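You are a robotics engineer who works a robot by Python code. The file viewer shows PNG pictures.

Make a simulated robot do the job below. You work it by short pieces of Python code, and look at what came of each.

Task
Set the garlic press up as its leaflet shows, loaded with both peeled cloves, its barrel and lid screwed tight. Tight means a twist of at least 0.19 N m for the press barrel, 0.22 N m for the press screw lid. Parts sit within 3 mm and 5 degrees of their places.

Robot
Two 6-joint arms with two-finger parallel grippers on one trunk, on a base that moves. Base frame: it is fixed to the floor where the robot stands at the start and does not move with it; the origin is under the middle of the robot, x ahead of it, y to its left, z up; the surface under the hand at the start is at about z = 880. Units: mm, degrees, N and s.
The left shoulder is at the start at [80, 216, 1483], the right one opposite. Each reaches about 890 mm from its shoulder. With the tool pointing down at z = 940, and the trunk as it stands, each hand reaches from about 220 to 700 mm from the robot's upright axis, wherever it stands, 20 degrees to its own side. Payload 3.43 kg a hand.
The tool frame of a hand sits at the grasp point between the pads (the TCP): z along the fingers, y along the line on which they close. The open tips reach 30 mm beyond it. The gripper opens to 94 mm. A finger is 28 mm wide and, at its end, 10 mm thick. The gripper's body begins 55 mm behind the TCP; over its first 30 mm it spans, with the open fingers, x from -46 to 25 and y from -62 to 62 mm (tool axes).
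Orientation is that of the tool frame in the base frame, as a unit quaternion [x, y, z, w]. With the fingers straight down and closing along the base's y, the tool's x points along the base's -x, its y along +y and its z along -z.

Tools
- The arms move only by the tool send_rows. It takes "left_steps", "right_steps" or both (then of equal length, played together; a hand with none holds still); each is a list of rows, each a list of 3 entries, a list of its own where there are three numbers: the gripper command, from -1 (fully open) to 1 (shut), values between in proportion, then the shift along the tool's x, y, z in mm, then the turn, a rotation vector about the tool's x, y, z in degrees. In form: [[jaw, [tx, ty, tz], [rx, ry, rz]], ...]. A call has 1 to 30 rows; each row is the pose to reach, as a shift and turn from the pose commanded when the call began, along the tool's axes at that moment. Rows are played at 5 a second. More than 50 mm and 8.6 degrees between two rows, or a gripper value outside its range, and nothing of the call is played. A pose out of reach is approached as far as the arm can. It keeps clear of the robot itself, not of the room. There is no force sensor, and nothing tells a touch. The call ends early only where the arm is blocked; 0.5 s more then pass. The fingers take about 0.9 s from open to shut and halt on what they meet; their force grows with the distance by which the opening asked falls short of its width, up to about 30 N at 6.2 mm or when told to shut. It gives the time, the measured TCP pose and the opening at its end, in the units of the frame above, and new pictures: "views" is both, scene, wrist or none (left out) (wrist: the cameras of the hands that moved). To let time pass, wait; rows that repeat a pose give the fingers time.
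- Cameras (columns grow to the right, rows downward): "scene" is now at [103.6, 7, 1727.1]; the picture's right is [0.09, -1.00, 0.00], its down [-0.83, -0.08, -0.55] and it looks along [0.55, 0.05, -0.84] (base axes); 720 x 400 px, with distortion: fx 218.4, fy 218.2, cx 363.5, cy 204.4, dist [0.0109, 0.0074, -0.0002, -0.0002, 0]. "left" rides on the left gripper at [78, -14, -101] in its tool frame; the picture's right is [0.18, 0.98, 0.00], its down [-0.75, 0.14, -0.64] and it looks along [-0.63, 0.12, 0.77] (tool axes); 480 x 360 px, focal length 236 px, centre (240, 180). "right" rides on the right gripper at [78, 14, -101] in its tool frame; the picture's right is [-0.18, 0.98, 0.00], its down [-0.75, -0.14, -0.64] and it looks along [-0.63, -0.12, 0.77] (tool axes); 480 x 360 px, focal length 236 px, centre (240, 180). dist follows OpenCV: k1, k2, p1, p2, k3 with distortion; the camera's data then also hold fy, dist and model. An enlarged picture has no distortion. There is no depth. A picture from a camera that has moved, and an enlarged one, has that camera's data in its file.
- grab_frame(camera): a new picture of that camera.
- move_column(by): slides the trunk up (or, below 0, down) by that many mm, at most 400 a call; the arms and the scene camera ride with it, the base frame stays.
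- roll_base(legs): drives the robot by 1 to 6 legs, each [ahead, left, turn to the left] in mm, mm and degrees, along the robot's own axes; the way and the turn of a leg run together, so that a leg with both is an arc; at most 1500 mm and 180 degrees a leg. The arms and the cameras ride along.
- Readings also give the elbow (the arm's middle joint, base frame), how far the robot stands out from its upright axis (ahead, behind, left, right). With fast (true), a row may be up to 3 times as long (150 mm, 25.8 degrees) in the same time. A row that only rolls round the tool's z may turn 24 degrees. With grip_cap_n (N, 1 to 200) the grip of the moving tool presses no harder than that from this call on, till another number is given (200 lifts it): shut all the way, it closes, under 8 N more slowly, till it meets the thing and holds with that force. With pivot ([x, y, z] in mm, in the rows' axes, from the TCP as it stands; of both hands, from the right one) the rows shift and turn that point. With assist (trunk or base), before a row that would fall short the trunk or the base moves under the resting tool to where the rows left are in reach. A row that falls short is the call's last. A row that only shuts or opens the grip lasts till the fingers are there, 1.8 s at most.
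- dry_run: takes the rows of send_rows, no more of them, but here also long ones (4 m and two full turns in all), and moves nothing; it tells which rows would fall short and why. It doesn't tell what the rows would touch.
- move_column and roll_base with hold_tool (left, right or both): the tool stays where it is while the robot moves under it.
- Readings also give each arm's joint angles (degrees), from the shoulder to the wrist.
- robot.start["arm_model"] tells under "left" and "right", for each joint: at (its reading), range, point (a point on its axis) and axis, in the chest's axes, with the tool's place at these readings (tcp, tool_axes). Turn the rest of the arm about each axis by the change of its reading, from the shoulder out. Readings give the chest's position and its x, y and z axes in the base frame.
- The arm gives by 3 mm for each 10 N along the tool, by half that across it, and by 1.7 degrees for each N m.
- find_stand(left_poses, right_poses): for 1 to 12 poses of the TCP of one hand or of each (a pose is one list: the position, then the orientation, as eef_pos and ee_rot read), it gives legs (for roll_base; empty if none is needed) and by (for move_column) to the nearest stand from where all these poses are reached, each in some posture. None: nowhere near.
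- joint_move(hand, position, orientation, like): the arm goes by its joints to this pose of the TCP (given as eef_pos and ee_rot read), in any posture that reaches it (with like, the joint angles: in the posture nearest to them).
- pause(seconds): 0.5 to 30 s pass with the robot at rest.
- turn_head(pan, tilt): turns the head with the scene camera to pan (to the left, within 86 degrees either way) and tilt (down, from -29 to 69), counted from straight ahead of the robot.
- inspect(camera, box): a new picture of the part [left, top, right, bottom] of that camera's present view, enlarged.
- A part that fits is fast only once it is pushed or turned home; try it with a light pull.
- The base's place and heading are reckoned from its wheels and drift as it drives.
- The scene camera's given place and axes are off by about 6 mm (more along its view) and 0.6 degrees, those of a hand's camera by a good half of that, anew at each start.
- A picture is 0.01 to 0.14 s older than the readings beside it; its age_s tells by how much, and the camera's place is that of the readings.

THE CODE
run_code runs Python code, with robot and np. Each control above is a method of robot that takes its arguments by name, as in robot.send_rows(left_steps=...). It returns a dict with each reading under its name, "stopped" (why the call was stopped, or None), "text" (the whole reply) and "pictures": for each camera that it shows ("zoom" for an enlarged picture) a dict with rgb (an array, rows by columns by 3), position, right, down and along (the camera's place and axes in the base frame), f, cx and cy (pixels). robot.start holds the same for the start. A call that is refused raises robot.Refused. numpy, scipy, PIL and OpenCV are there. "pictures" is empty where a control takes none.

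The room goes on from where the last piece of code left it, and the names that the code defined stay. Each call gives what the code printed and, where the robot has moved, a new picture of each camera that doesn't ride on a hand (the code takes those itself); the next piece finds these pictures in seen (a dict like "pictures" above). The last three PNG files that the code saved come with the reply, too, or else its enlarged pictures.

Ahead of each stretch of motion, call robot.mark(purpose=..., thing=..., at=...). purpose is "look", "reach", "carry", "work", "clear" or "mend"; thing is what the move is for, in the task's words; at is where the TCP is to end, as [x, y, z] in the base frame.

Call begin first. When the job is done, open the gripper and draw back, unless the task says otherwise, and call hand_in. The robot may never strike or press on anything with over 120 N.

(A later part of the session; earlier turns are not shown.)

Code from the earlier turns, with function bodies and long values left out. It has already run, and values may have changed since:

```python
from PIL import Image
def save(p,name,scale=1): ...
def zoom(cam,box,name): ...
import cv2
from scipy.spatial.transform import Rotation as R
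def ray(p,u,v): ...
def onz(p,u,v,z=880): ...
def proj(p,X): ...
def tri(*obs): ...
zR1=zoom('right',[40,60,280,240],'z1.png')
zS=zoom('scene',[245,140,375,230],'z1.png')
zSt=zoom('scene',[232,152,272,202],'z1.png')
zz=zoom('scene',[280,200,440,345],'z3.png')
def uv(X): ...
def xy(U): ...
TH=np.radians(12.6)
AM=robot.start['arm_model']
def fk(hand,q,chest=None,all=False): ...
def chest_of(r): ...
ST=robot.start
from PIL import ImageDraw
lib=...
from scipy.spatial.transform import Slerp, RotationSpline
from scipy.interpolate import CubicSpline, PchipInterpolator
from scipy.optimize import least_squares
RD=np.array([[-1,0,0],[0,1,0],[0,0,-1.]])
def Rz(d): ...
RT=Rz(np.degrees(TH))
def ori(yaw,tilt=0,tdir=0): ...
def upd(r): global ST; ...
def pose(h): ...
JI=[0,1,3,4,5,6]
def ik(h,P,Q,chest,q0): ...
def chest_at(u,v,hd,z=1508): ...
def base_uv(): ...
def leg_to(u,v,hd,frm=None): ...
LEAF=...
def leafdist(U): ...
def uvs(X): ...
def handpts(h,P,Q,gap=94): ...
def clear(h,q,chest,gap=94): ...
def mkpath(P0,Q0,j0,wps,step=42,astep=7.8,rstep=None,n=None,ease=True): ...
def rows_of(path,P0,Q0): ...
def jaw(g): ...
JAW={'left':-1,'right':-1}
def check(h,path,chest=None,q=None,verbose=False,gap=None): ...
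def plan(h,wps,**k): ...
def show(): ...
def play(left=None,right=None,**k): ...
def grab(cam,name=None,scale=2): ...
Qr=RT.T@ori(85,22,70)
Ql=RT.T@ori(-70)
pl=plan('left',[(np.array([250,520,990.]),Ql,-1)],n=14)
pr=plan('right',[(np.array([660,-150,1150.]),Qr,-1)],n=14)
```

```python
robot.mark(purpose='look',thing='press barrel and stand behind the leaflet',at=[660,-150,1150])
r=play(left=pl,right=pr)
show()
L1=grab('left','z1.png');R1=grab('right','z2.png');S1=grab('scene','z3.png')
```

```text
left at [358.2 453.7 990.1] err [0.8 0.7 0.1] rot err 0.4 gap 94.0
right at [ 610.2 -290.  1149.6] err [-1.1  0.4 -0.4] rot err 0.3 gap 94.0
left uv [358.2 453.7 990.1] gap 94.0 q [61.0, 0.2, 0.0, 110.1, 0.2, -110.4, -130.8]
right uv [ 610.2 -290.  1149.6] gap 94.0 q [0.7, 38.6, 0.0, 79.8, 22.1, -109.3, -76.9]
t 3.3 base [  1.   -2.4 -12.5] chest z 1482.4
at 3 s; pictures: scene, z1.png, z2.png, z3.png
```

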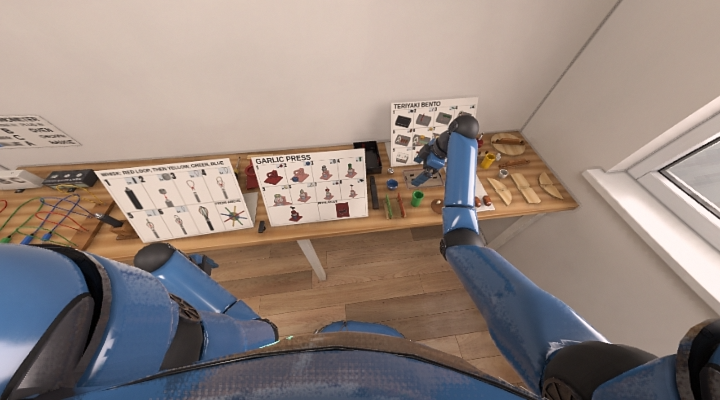

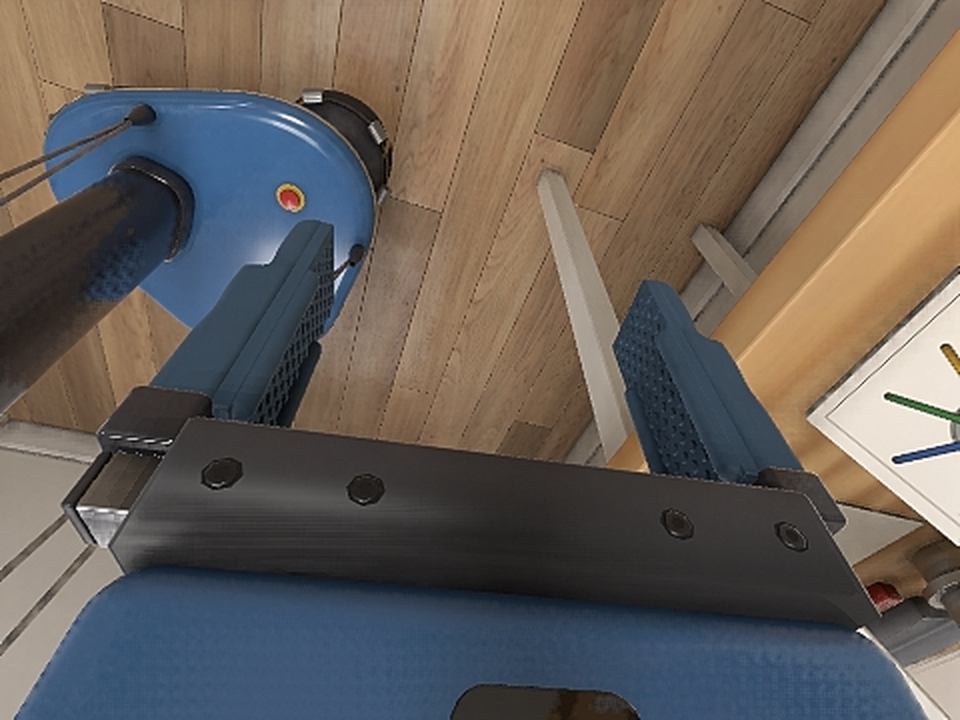

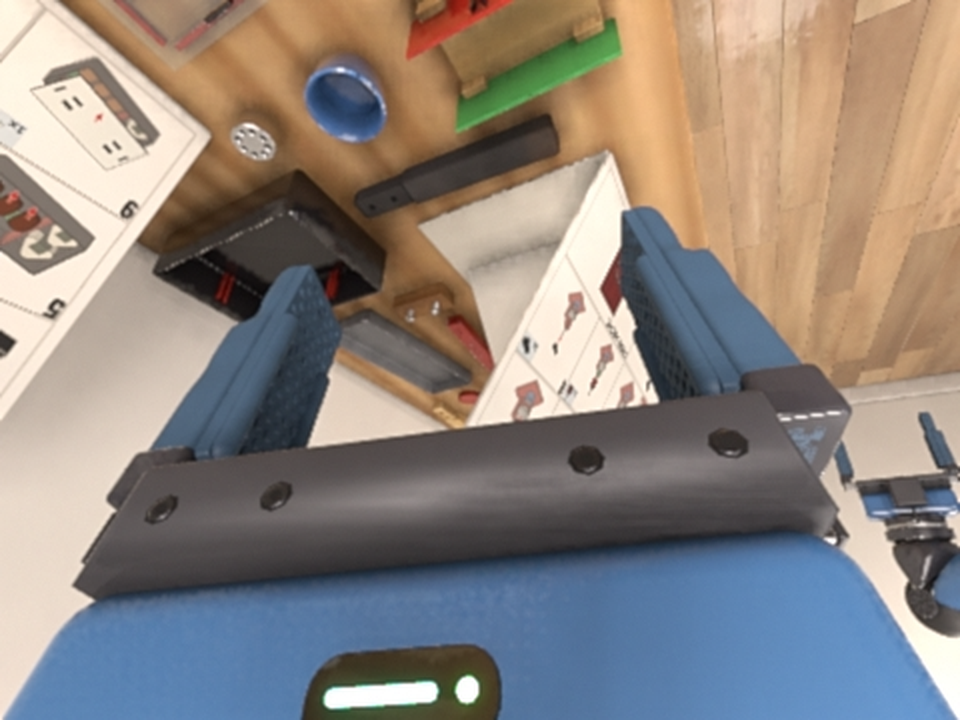

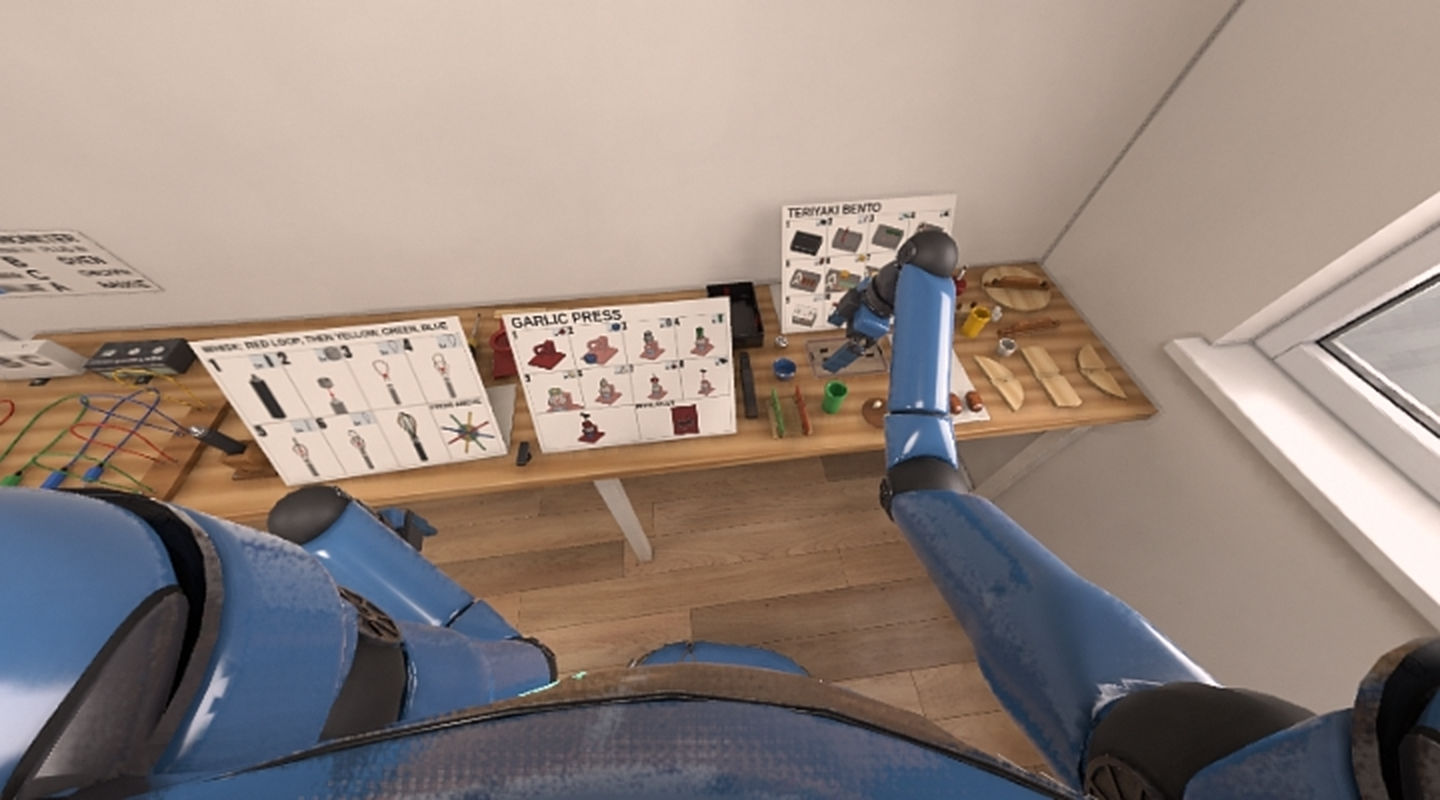

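```python
zL2=zoom('left',[400,240,480,360],'z1.png')
zR3=zoom('right',[150,130,270,220],'z2.png')
zS4=zoom('scene',[375,165,455,225],'z3.png')
```

```text
at 3 s; pictures: z1.png, z2.png, z3.png
```

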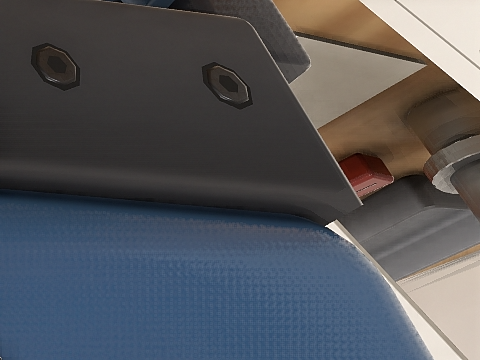

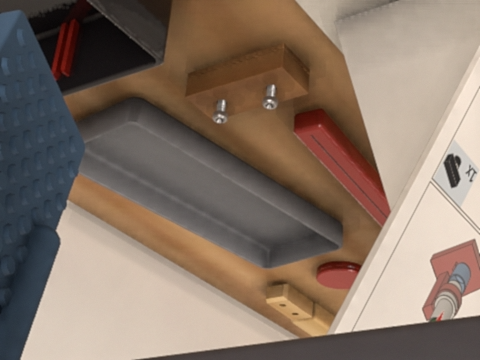

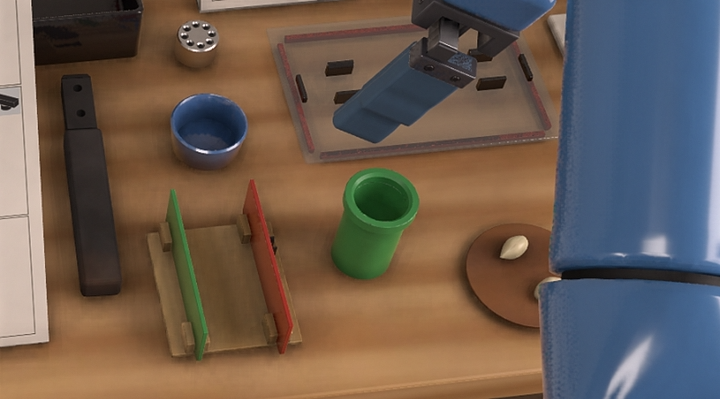

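```python
def leg_to(u,v,hd,frm=None):
    b=base_uv() if frm is None else np.array(frm,float)
    d=(Rz(-b[2])@np.array([u-b[0],v-b[1],0]))[:2];t=np.radians(hd-b[2])
    if abs(t)>1e-4:
        V=np.array([[np.sin(t),-(1-np.cos(t))],[1-np.cos(t),np.sin(t)]])/t;d=np.linalg.solve(V,d)
    return [float(d[0]),float(d[1]),float(hd-b[2])]
lg=leg_to(210,-40,0);print(lg)
robot.mark(purpose='look',thing='press barrel and stand behind the leaflet',at=[float(x) for x in xy([870,-190,1150])])
r=upd(robot.roll_base(legs=[lg]));show()
R2=grab('right','z1.png');L2=grab('left','z2.png');S2=grab('scene','z3.png')
```

```text
[212.26869026852168, -14.676279686716354, 12.5]
left uv [458.8 481.9 990.9] gap 94.0 q [60.9, 0.2, 0.0, 110.1, 0.2, -110.4, -130.7]
right uv [ 865.4 -190.8 1152.5] gap 94.0 q [0.7, 38.7, 0.0, 79.7, 22.1, -109.3, -76.8]
t 6.0 base [207.5 -35.6  -0.1] chest z 1482.6
at 6 s; pictures: scene, z1.png, z2.png, z3.png
```

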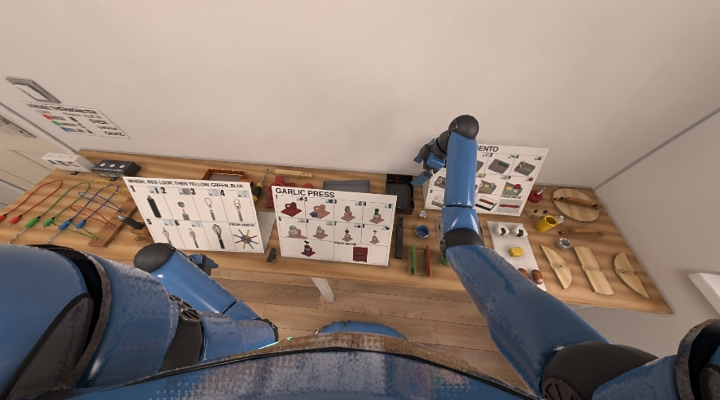

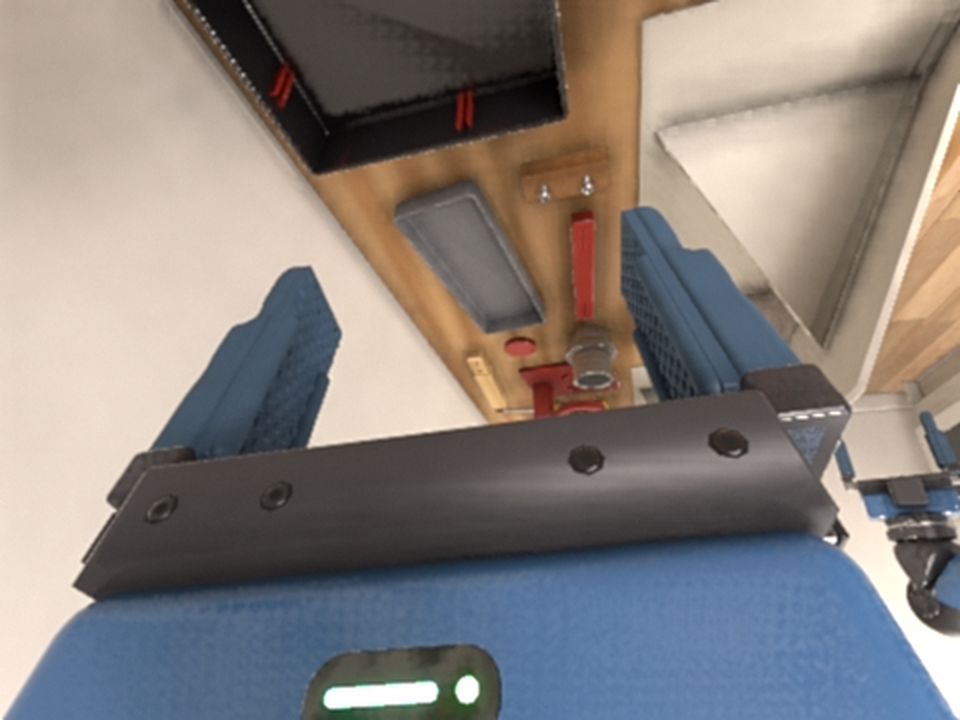

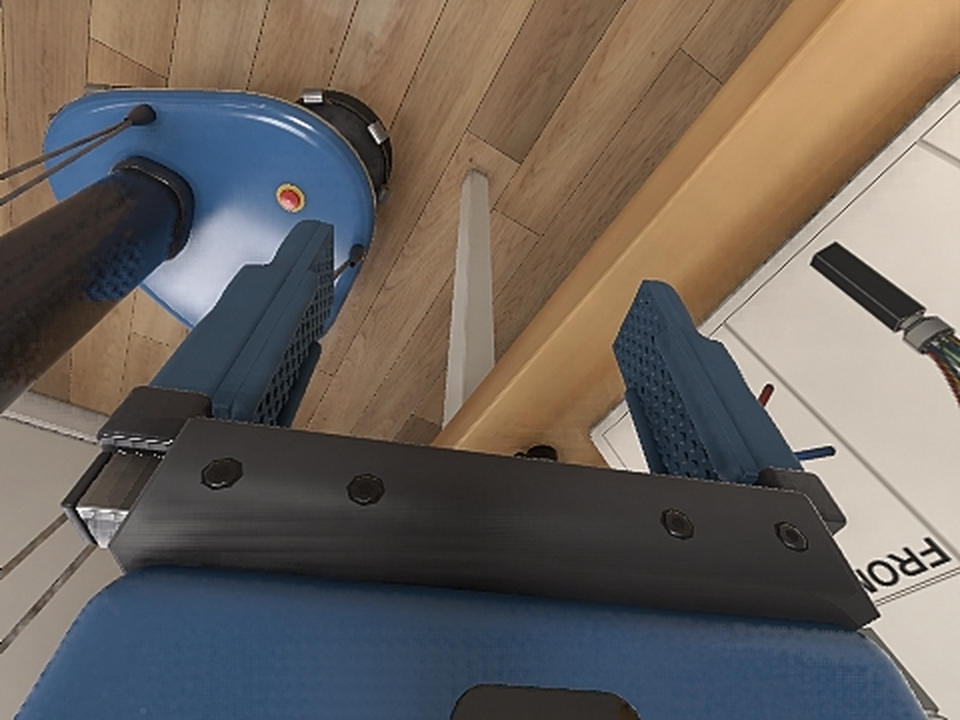

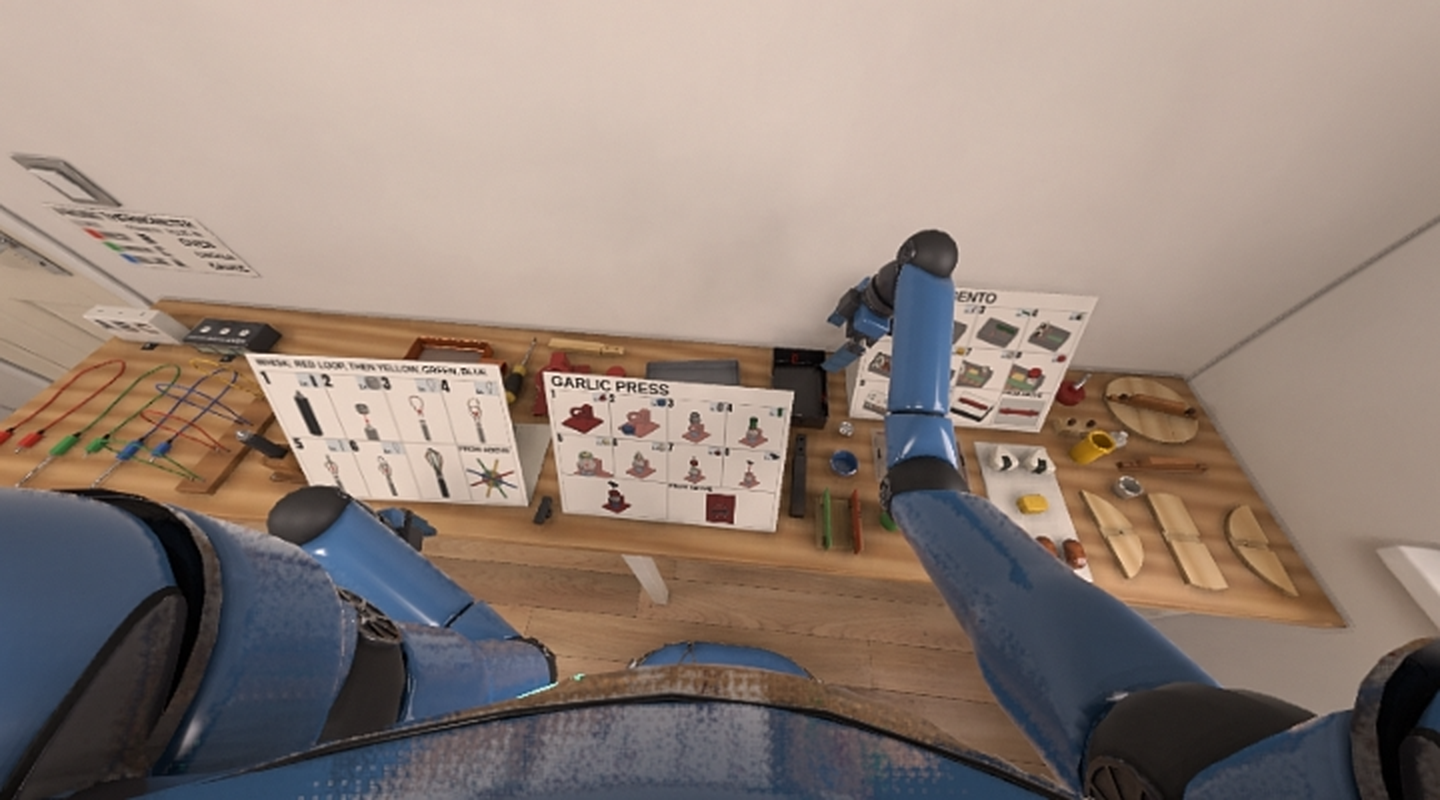

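```python
zR4=zoom('right',[245,155,325,215],'z1.png')
zS5=zoom('scene',[245,160,325,215],'z2.png')
zS6=zoom('scene',[240,165,440,275],'z3.png')
```

```text
at 6 s; pictures: z1.png, z2.png, z3.png
```

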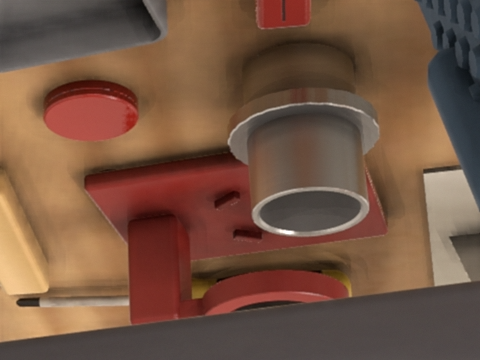

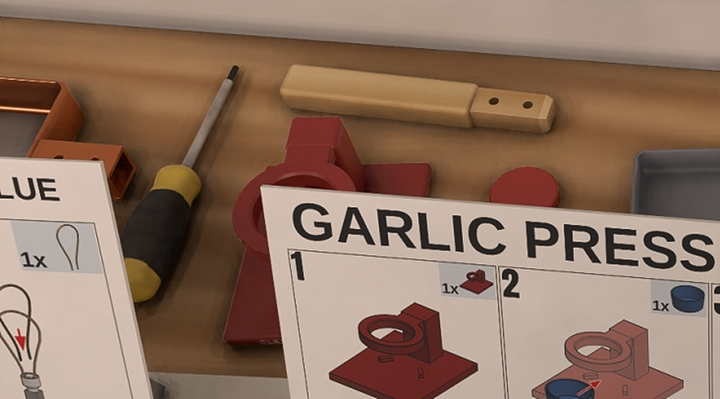

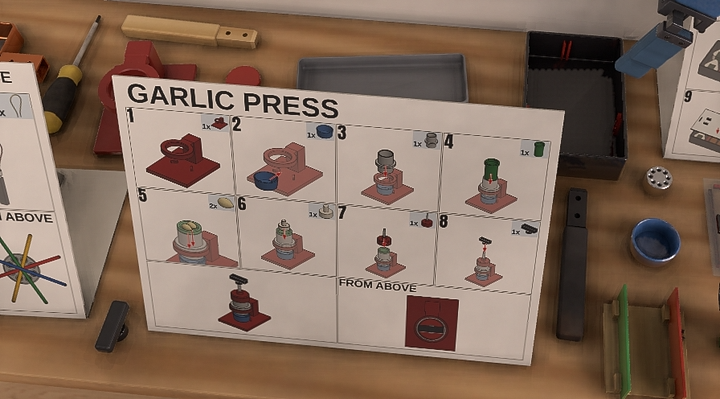

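```python
def T(n,*o):
    X,e=tri(*o);print(n,uv(X),e);return uv(X)
def Z(n,p,u,v,z):
    X=uv(onz(p,u,v,z));print(n,X);return X
T('gTL',(zSt,352,43),(zS5,261,186))
T('gTR',(zS,600,38),(zS6,564,111))
T('gBL',(zS,188,383),(zS6,148,330))
T('gBR',(zS,616,338),(zS6,530,365))
T('wTR',(zSt,177,48),(zS5,102,161))
T('standFL',(zSt,314,297),(zS5,223,343))
T('standBR',(zS5,430,165),(zR4,85,180))
T('reddisc',(zS5,524,186),(zR4,91,116))
T('sdtip',(zS5,235,67),(zR4,18,302),(zSt,263,39))
T('coltopBL',(zS5,293,118),(zSt,345,58))
Z('BR',zR4,85,180,890);Z('FL',zR4,386,235,890)
Z('colR1',zR4,129,221,890);Z('colR2',zR4,176,215,890)
Z('lug1',zR4,227,201,892);Z('lug2',zR4,247,236,892)
Z('barrel base near',zR4,298,42,880)
for z in(940,950,960,970): Z('barrel top',zR4,311,211,z); print(np.linalg.norm(onz(zR4,252,217,z)-onz(zR4,369,205,z)))
Z('foot',zR4,423,170,882)
Z('footG',R2,321,10,882);Z('footG',R2,319,100,882)
Z('tableback',R2,200,140,880);Z('tableback',zS5,360,49,880)
Z('tablefront',S2,400,284,880)
```

```text
gTL [ 737.2  319.6 1146.2] [1.1, 1.1]
gTR [ 735.8 -101.2 1143. ] [1.3, 1.3]
gBL [582.3 319.8 892.3] [1.0, 1.0]
gBR [582.  -98.2 889. ] [1.2, 1.2]
wTR [ 747.7  401.6 1142.7] [1.3, 1.3]
standFL [801.4 457.5 890.9] [1.5, 1.5]
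standBR [971.6 375.5 867.6] [1.1, 1.1]
reddisc [954.7 304.2 870.7] [0.7, 0.7]
sdtip [1051.5  542.2  866.8] [3.2, 0.8, 2.5]
coltopBL [933.4 432.3 955.1] [1.5, 1.5]
BR [963.6 333.6 890. ]
FL [819.2 432.8 890. ]
colR1 [950.7 386.3 890. ]
colR2 [925.2 384.2 890. ]
lug1 [896.6 368.8 892. ]
lug2 [891.4 414.2 892. ]
barrel base near [849.9 242.6 880. ]
barrel top [852.4 287.8 940. ]
50.732204872602196
barrel top [851.6 266.5 950. ]
48.88134004689621
barrel top [850.9 245.3 960. ]
47.030475221190066
barrel top [850.2 224.  970. ]
45.17961039548407
foot [798.9 374.7 882. ]
footG [ 789.3 -113.6  882. ]
footG [790.8  38.6 882. ]
tableback [1052.9   97.7  880. ]
tableback [1061.1  447.3  880. ]
tablefront [ 520.7 -149.2  880. ]
at 6 s; pictures: none, as the robot has not moved
```

```python
C=[onz(zS6,112,75,1145),onz(zS6,564,111,1145),onz(zS6,530,365,885),onz(zS6,148,330,885)]
rays=[ray(zS6,*p)[1] for p in((112,75),(564,111),(530,365),(148,330))]
o=zS6['position']
# parallelogram depths
A=np.stack([rays[1],-rays[2],rays[3]],1);k=np.linalg.solve(A,rays[0]);
X=np.array([rays[0],rays[1]*k[0],rays[2]*k[1],rays[3]*k[2]]);s=420/np.linalg.norm(X[1]-X[0]);X=X*s+o
print(uvs(X),np.linalg.norm(X[3]-X[0]))
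LX=X.copy();ex=(X[1]-X[0])/420;H=np.linalg.norm(X[3]-X[0]);ey=(X[3]-X[0])/H
def panel(x0,y0,x1,y1,sc=8):
    c=np.array([LX[0]+ex*a+ey*b for a,b in((x0,y0),(x1,y0),(x1,y1),(x0,y1))]);pp=proj(S2,c)
    z=robot.inspect(camera='scene',box=[int(pp[:,0].min()-1),int(pp[:,1].min()-1),int(pp[:,0].max()+2),int(pp[:,1].max()+2)])['pictures']['zoom']
    src=proj(z,c).astype(np.float32);w,h=int((x1-x0)*sc),int((y1-y0)*sc)
    M=cv2.getPerspectiveTransform(src,np.float32([[0,0],[w,0],[w,h],[0,h]]))
    return cv2.warpPerspective(z['rgb'],M,(w,h),flags=cv2.INTER_CUBIC)
Image.fromarray(np.hstack([panel(10,30,110,125),panel(110,30,210,125)])).save('z1.png')
Image.fromarray(np.hstack([panel(210,30,310,125),panel(310,30,410,125)])).save('z2.png')
Image.fromarray(np.hstack([panel(75,205,155,295,10),panel(270,205,350,295,10)])).save('z3.png')
```

```text
[[ 735.6  317.4 1148. ]
 [ 736.3 -102.6 1142.3]
 [ 583.8  -99.9  883.3]
 [ 583.1  320.1  889. ]] 300.5467733057591
at 6 s; pictures: z1.png, z2.png, z3.png
```

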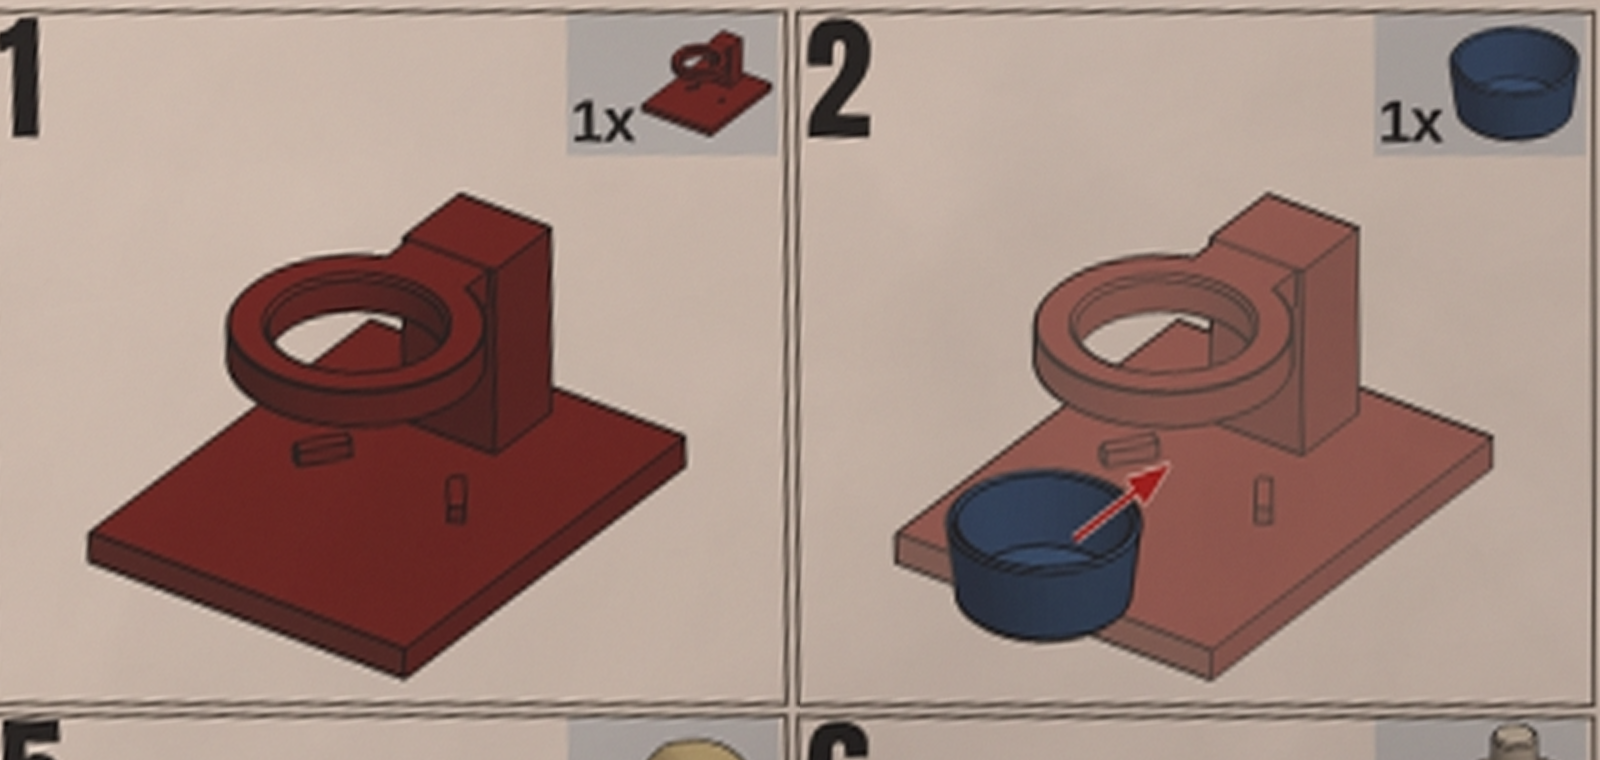

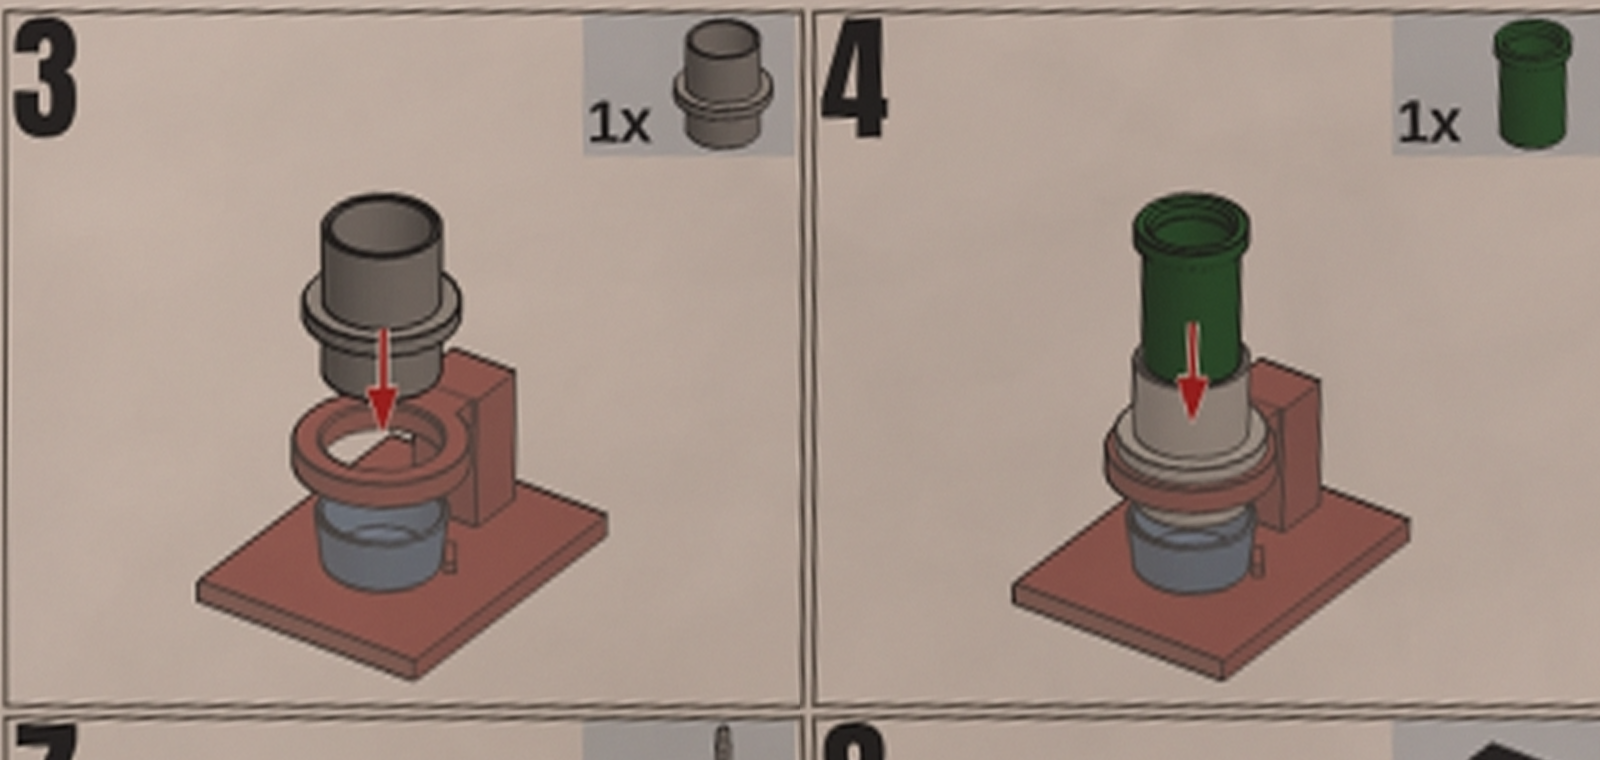

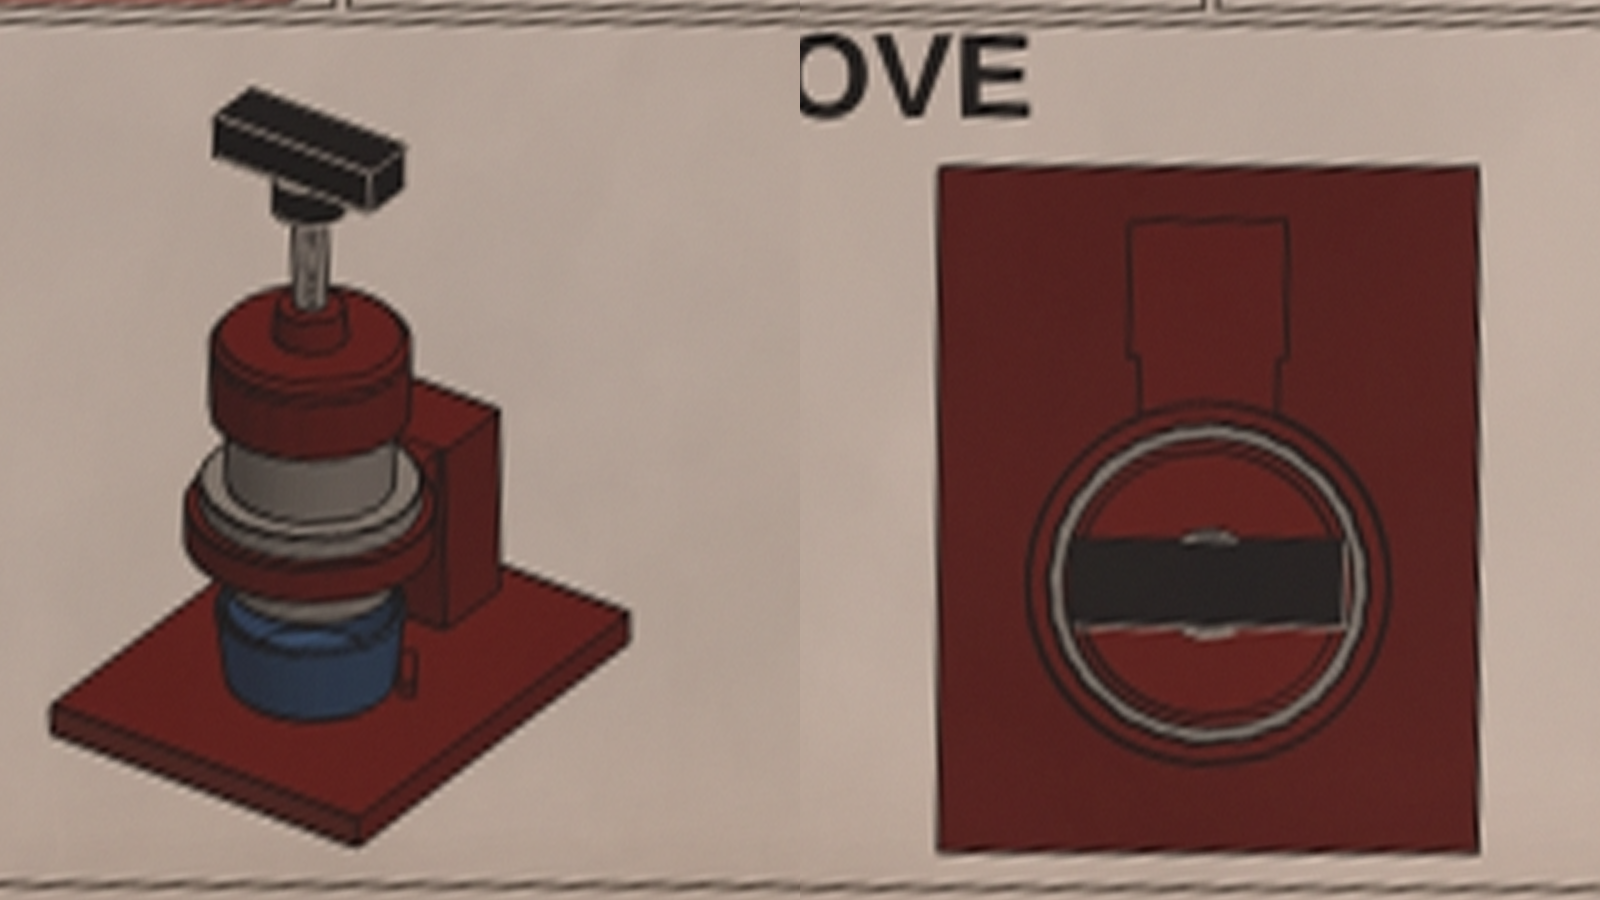

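```python
zG=zoom('scene',[405,108,485,192],'z1.png')
zG2=zoom('scene',[165,238,225,288],'z2.png')
zC=zoom('scene',[400,205,445,250],'z3.png')
```

```text
at 6 s; pictures: z1.png, z2.png, z3.png
```

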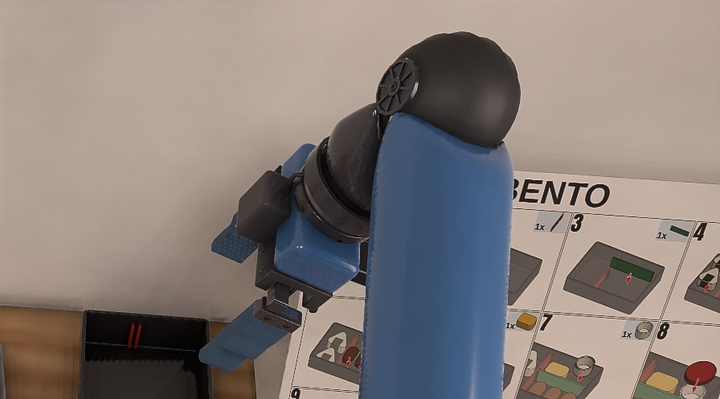

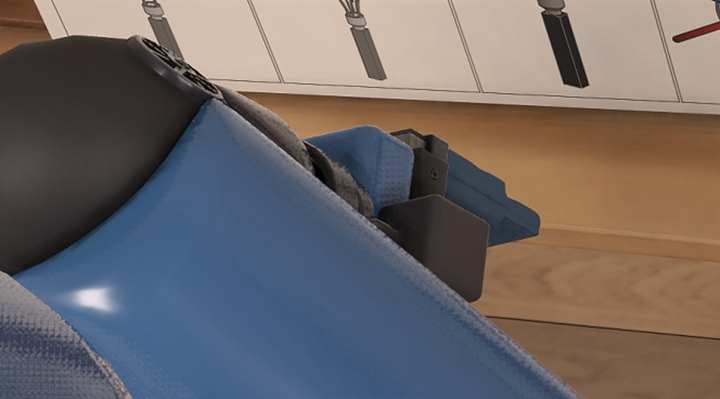

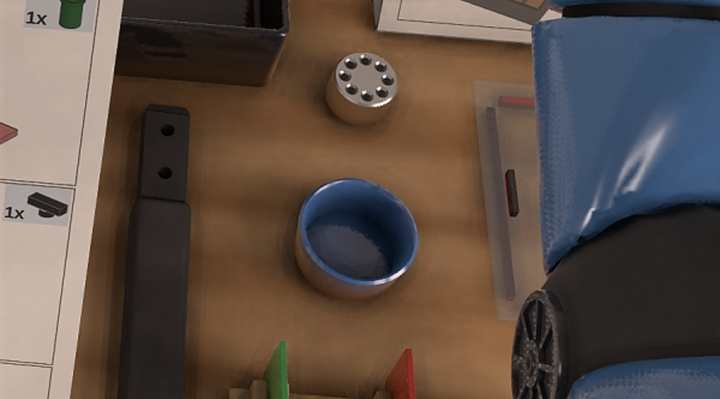

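```python
zF=zoom('left',[90,100,190,230],'z1.png')
Image.open('z1.png').resize((960,720),Image.LANCZOS).save('z1.png')
zF2=zoom('right',[290,95,400,215],'z2.png')
Image.open('z2.png').resize((960,720),Image.LANCZOS).save('z2.png')
a=onz(zC,300,230,905);b=onz(zC,419,236,905);print(np.linalg.norm(a-b),uv((a+b)/2))
T('cup',(zC,359.5,232),(zS4,209,123),(R1,173,51.5),(zR1,383,180))
T('cup',(R1,173,51.5),(zR1,383,180))
```

```text
55.643220988855504 [ 735.5 -239.1  905. ]
cup [ 748.9 -245.6  888.3] [4.1, 6.3, 4.3, 6.8]
cup [ 745.2 -250.1  896.3] [3.0, 3.0]
at 6 s; pictures: z1.png, z2.png
```

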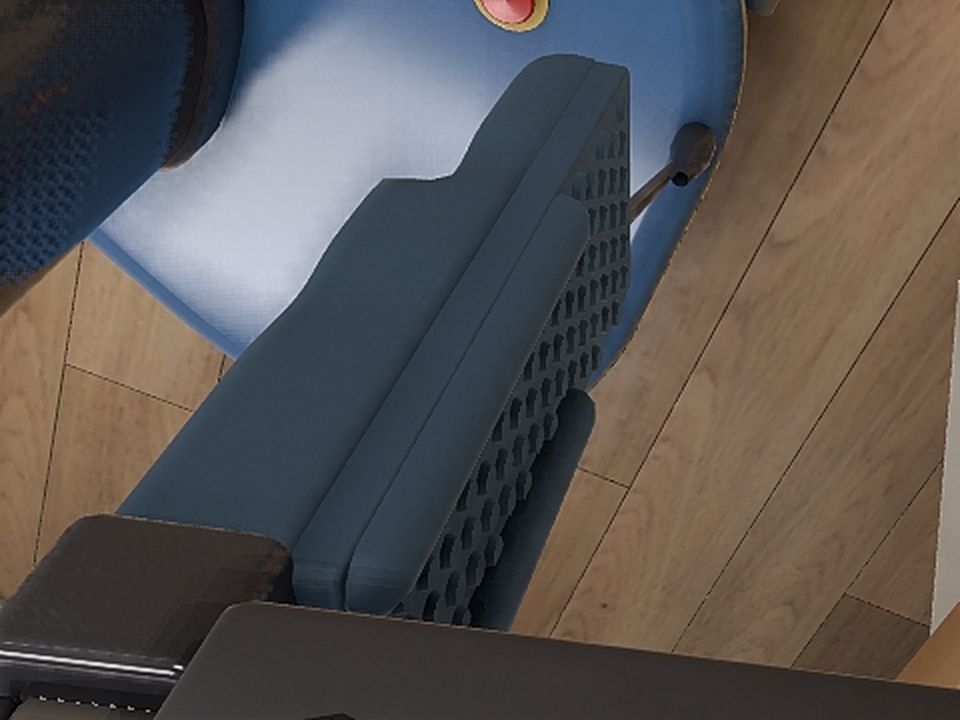

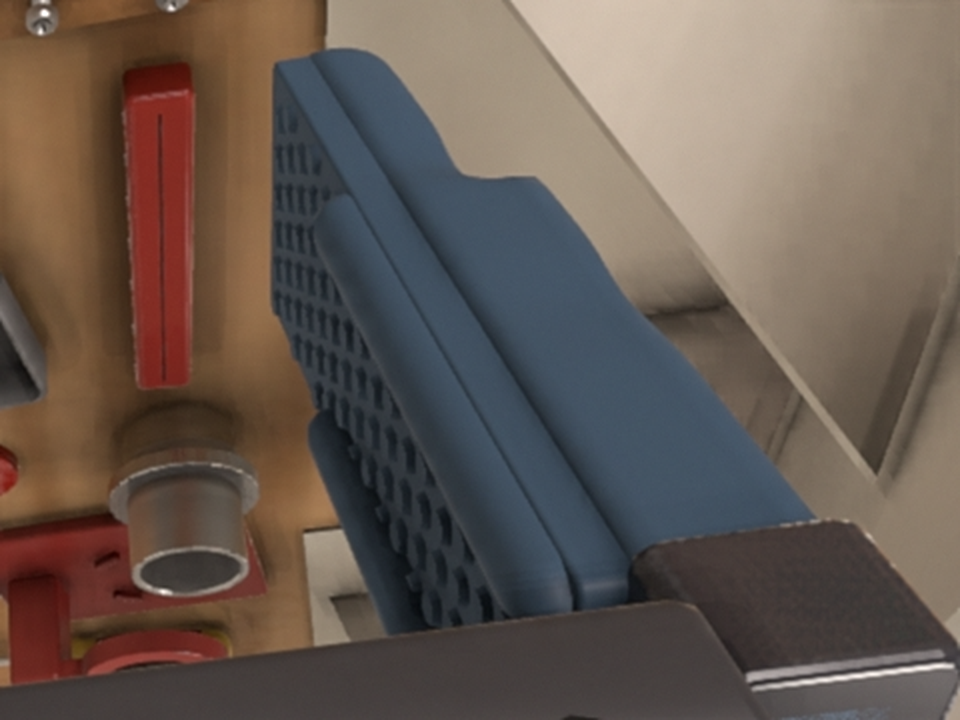

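```python
def totool(p,h,u,v,ax=0,val=14,PQ=None):
    P,Q=PQ or pose(h);o,d=ray(p,u,v);o=Q.T@(o-P);d=Q.T@d;return o+d*(val-o[ax])/d[ax]
for u,v in[(627,68),(595,60),(535,62),(455,175),(385,180),(300,290),(240,355),(118,512),(295,560),(570,198),(400,610),(350,590)]:
    print('L',u,v,totool(zF,'left',u/2,v/2))
print('far corner',totool(zF,'left',628/2,292/2,0,-14), totool(zF,'left',628/2,292/2,2,30),totool(zF,'left',627/2,68/2,2,30))
for u,v in[(276,64),(312,56),(375,55),(462,175),(537,178),(640,310),(680,350),(812,520),(335,197),(520,610)]:
    print('R',u,v,totool(zF2,'right',u/2,v/2))
print(totool(zF2,'right',275/2,315/2,2,30),totool(zF2,'right',276/2,64/2,2,30))
```

```text
L 627 68 [ 14.  -46.7  27.7]
L 595 60 [ 14.  -50.1  28.2]
L 535 62 [ 14.  -55.3  25.5]
L 455 175 [ 14.  -55.3   2. ]
L 385 180 [ 14.  -60.2  -0.6]
L 300 290 [ 14.  -60.1 -17.5]
L 240 355 [ 14.  -60.6 -25.9]
L 118 512 [ 14.  -60.5 -42. ]
L 295 560 [ 14.  -49.4 -44. ]
L 570 198 [ 14.  -45.4   1.3]
L 400 610 [ 14.  -42.3 -46.8]
L 350 590 [ 14.  -45.6 -45.8]
far corner [-14.  -46.9  27.9] [-15.5 -47.4  30. ] [ 12.9 -47.3  30. ]
R 276 64 [14.  46.2 36.8]
R 312 56 [14.  49.7 37.2]
R 375 55 [14.  55.1 35. ]
R 462 175 [14.  55.2  9.8]
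R 537 178 [14.  60.4  7.4]
R 640 310 [ 14.   60.2 -12.6]
R 680 350 [ 14.   60.7 -17.8]
R 812 520 [ 14.   60.5 -35.5]
R 335 197 [14.  44.9  9.6]
R 520 610 [ 14.   42.7 -39.6]
[-10.8  44.7  30. ] [17.2 44.6 30. ]
at 6 s; pictures: none, as the robot has not moved
```

```python
X,e=tri((zz,319,338),(L1,357/2,255/2));print('front anchor',X,e)
hb=X[2]
for n,(u,v) in dict(sideanchor=(142,115),estop=(290,197),colA=(125,165),colB=(190,205),colC=(175,255),rearL=(85,95),rear=(45,140),side=(250,95),frontL=(340,140),front=(372,210)).items():
    print(n,onz(L1,u/2,v/2,hb))
for n,(u,v) in dict(w1=(305,92),w2=(345,95),w3=(385,130),w4=(392,180)).items(): print(n,onz(L1,u/2,v/2,80),onz(L1,u/2,v/2,150))
print('leg',uv(onz(L1,550/2,170/2,0)),uv(onz(L2,476/2,172/2,0)),uv(onz(S2,660/2,603/2,0)), 'rear leg',uv(onz(L1,702/2,230/2,0)))
zB=zoom('left',[0,20,240,220],'z1.png');Image.open('z1.png').resize((960,720),Image.LANCZOS).save('z1.png')
zB2=zoom('scene',[290,260,420,350],'z2.png')
```

```text
front anchor [218.8 122.1 308.4] [5.5, 5.5]
sideanchor [-139.4  176.   308.4]
estop [ 88.3 165.5 308.4]
colA [-154.7   81.9  308.4]
colB [-53.7  65.2 308.4]
colC [-61.4 -48.2 308.4]
rearL [-214.5  162.5  308.4]
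rear [-265.1   60.2  308.4]
side [ -6.  286.4 308.4]
frontL [129.3 294.4 308.4]
front [215.3 214.7 308.4]
w1 [ 20.  256.4  80. ] [ 33.  279.4 150. ]
w2 [ 86.9 290.3  80. ] [ 95.3 310.9 150. ]
w3 [176.9 272.   80. ] [179.  293.9 150. ]
w4 [228.9 188.5  80. ] [227.4 216.2 150. ]
leg [593.8 235.6   0. ] [595.1 232.1   0. ] [570.9 237.8   0. ] rear leg [1006.5  219.1    0. ]
at 6 s; pictures: z1.png, z2.png
```

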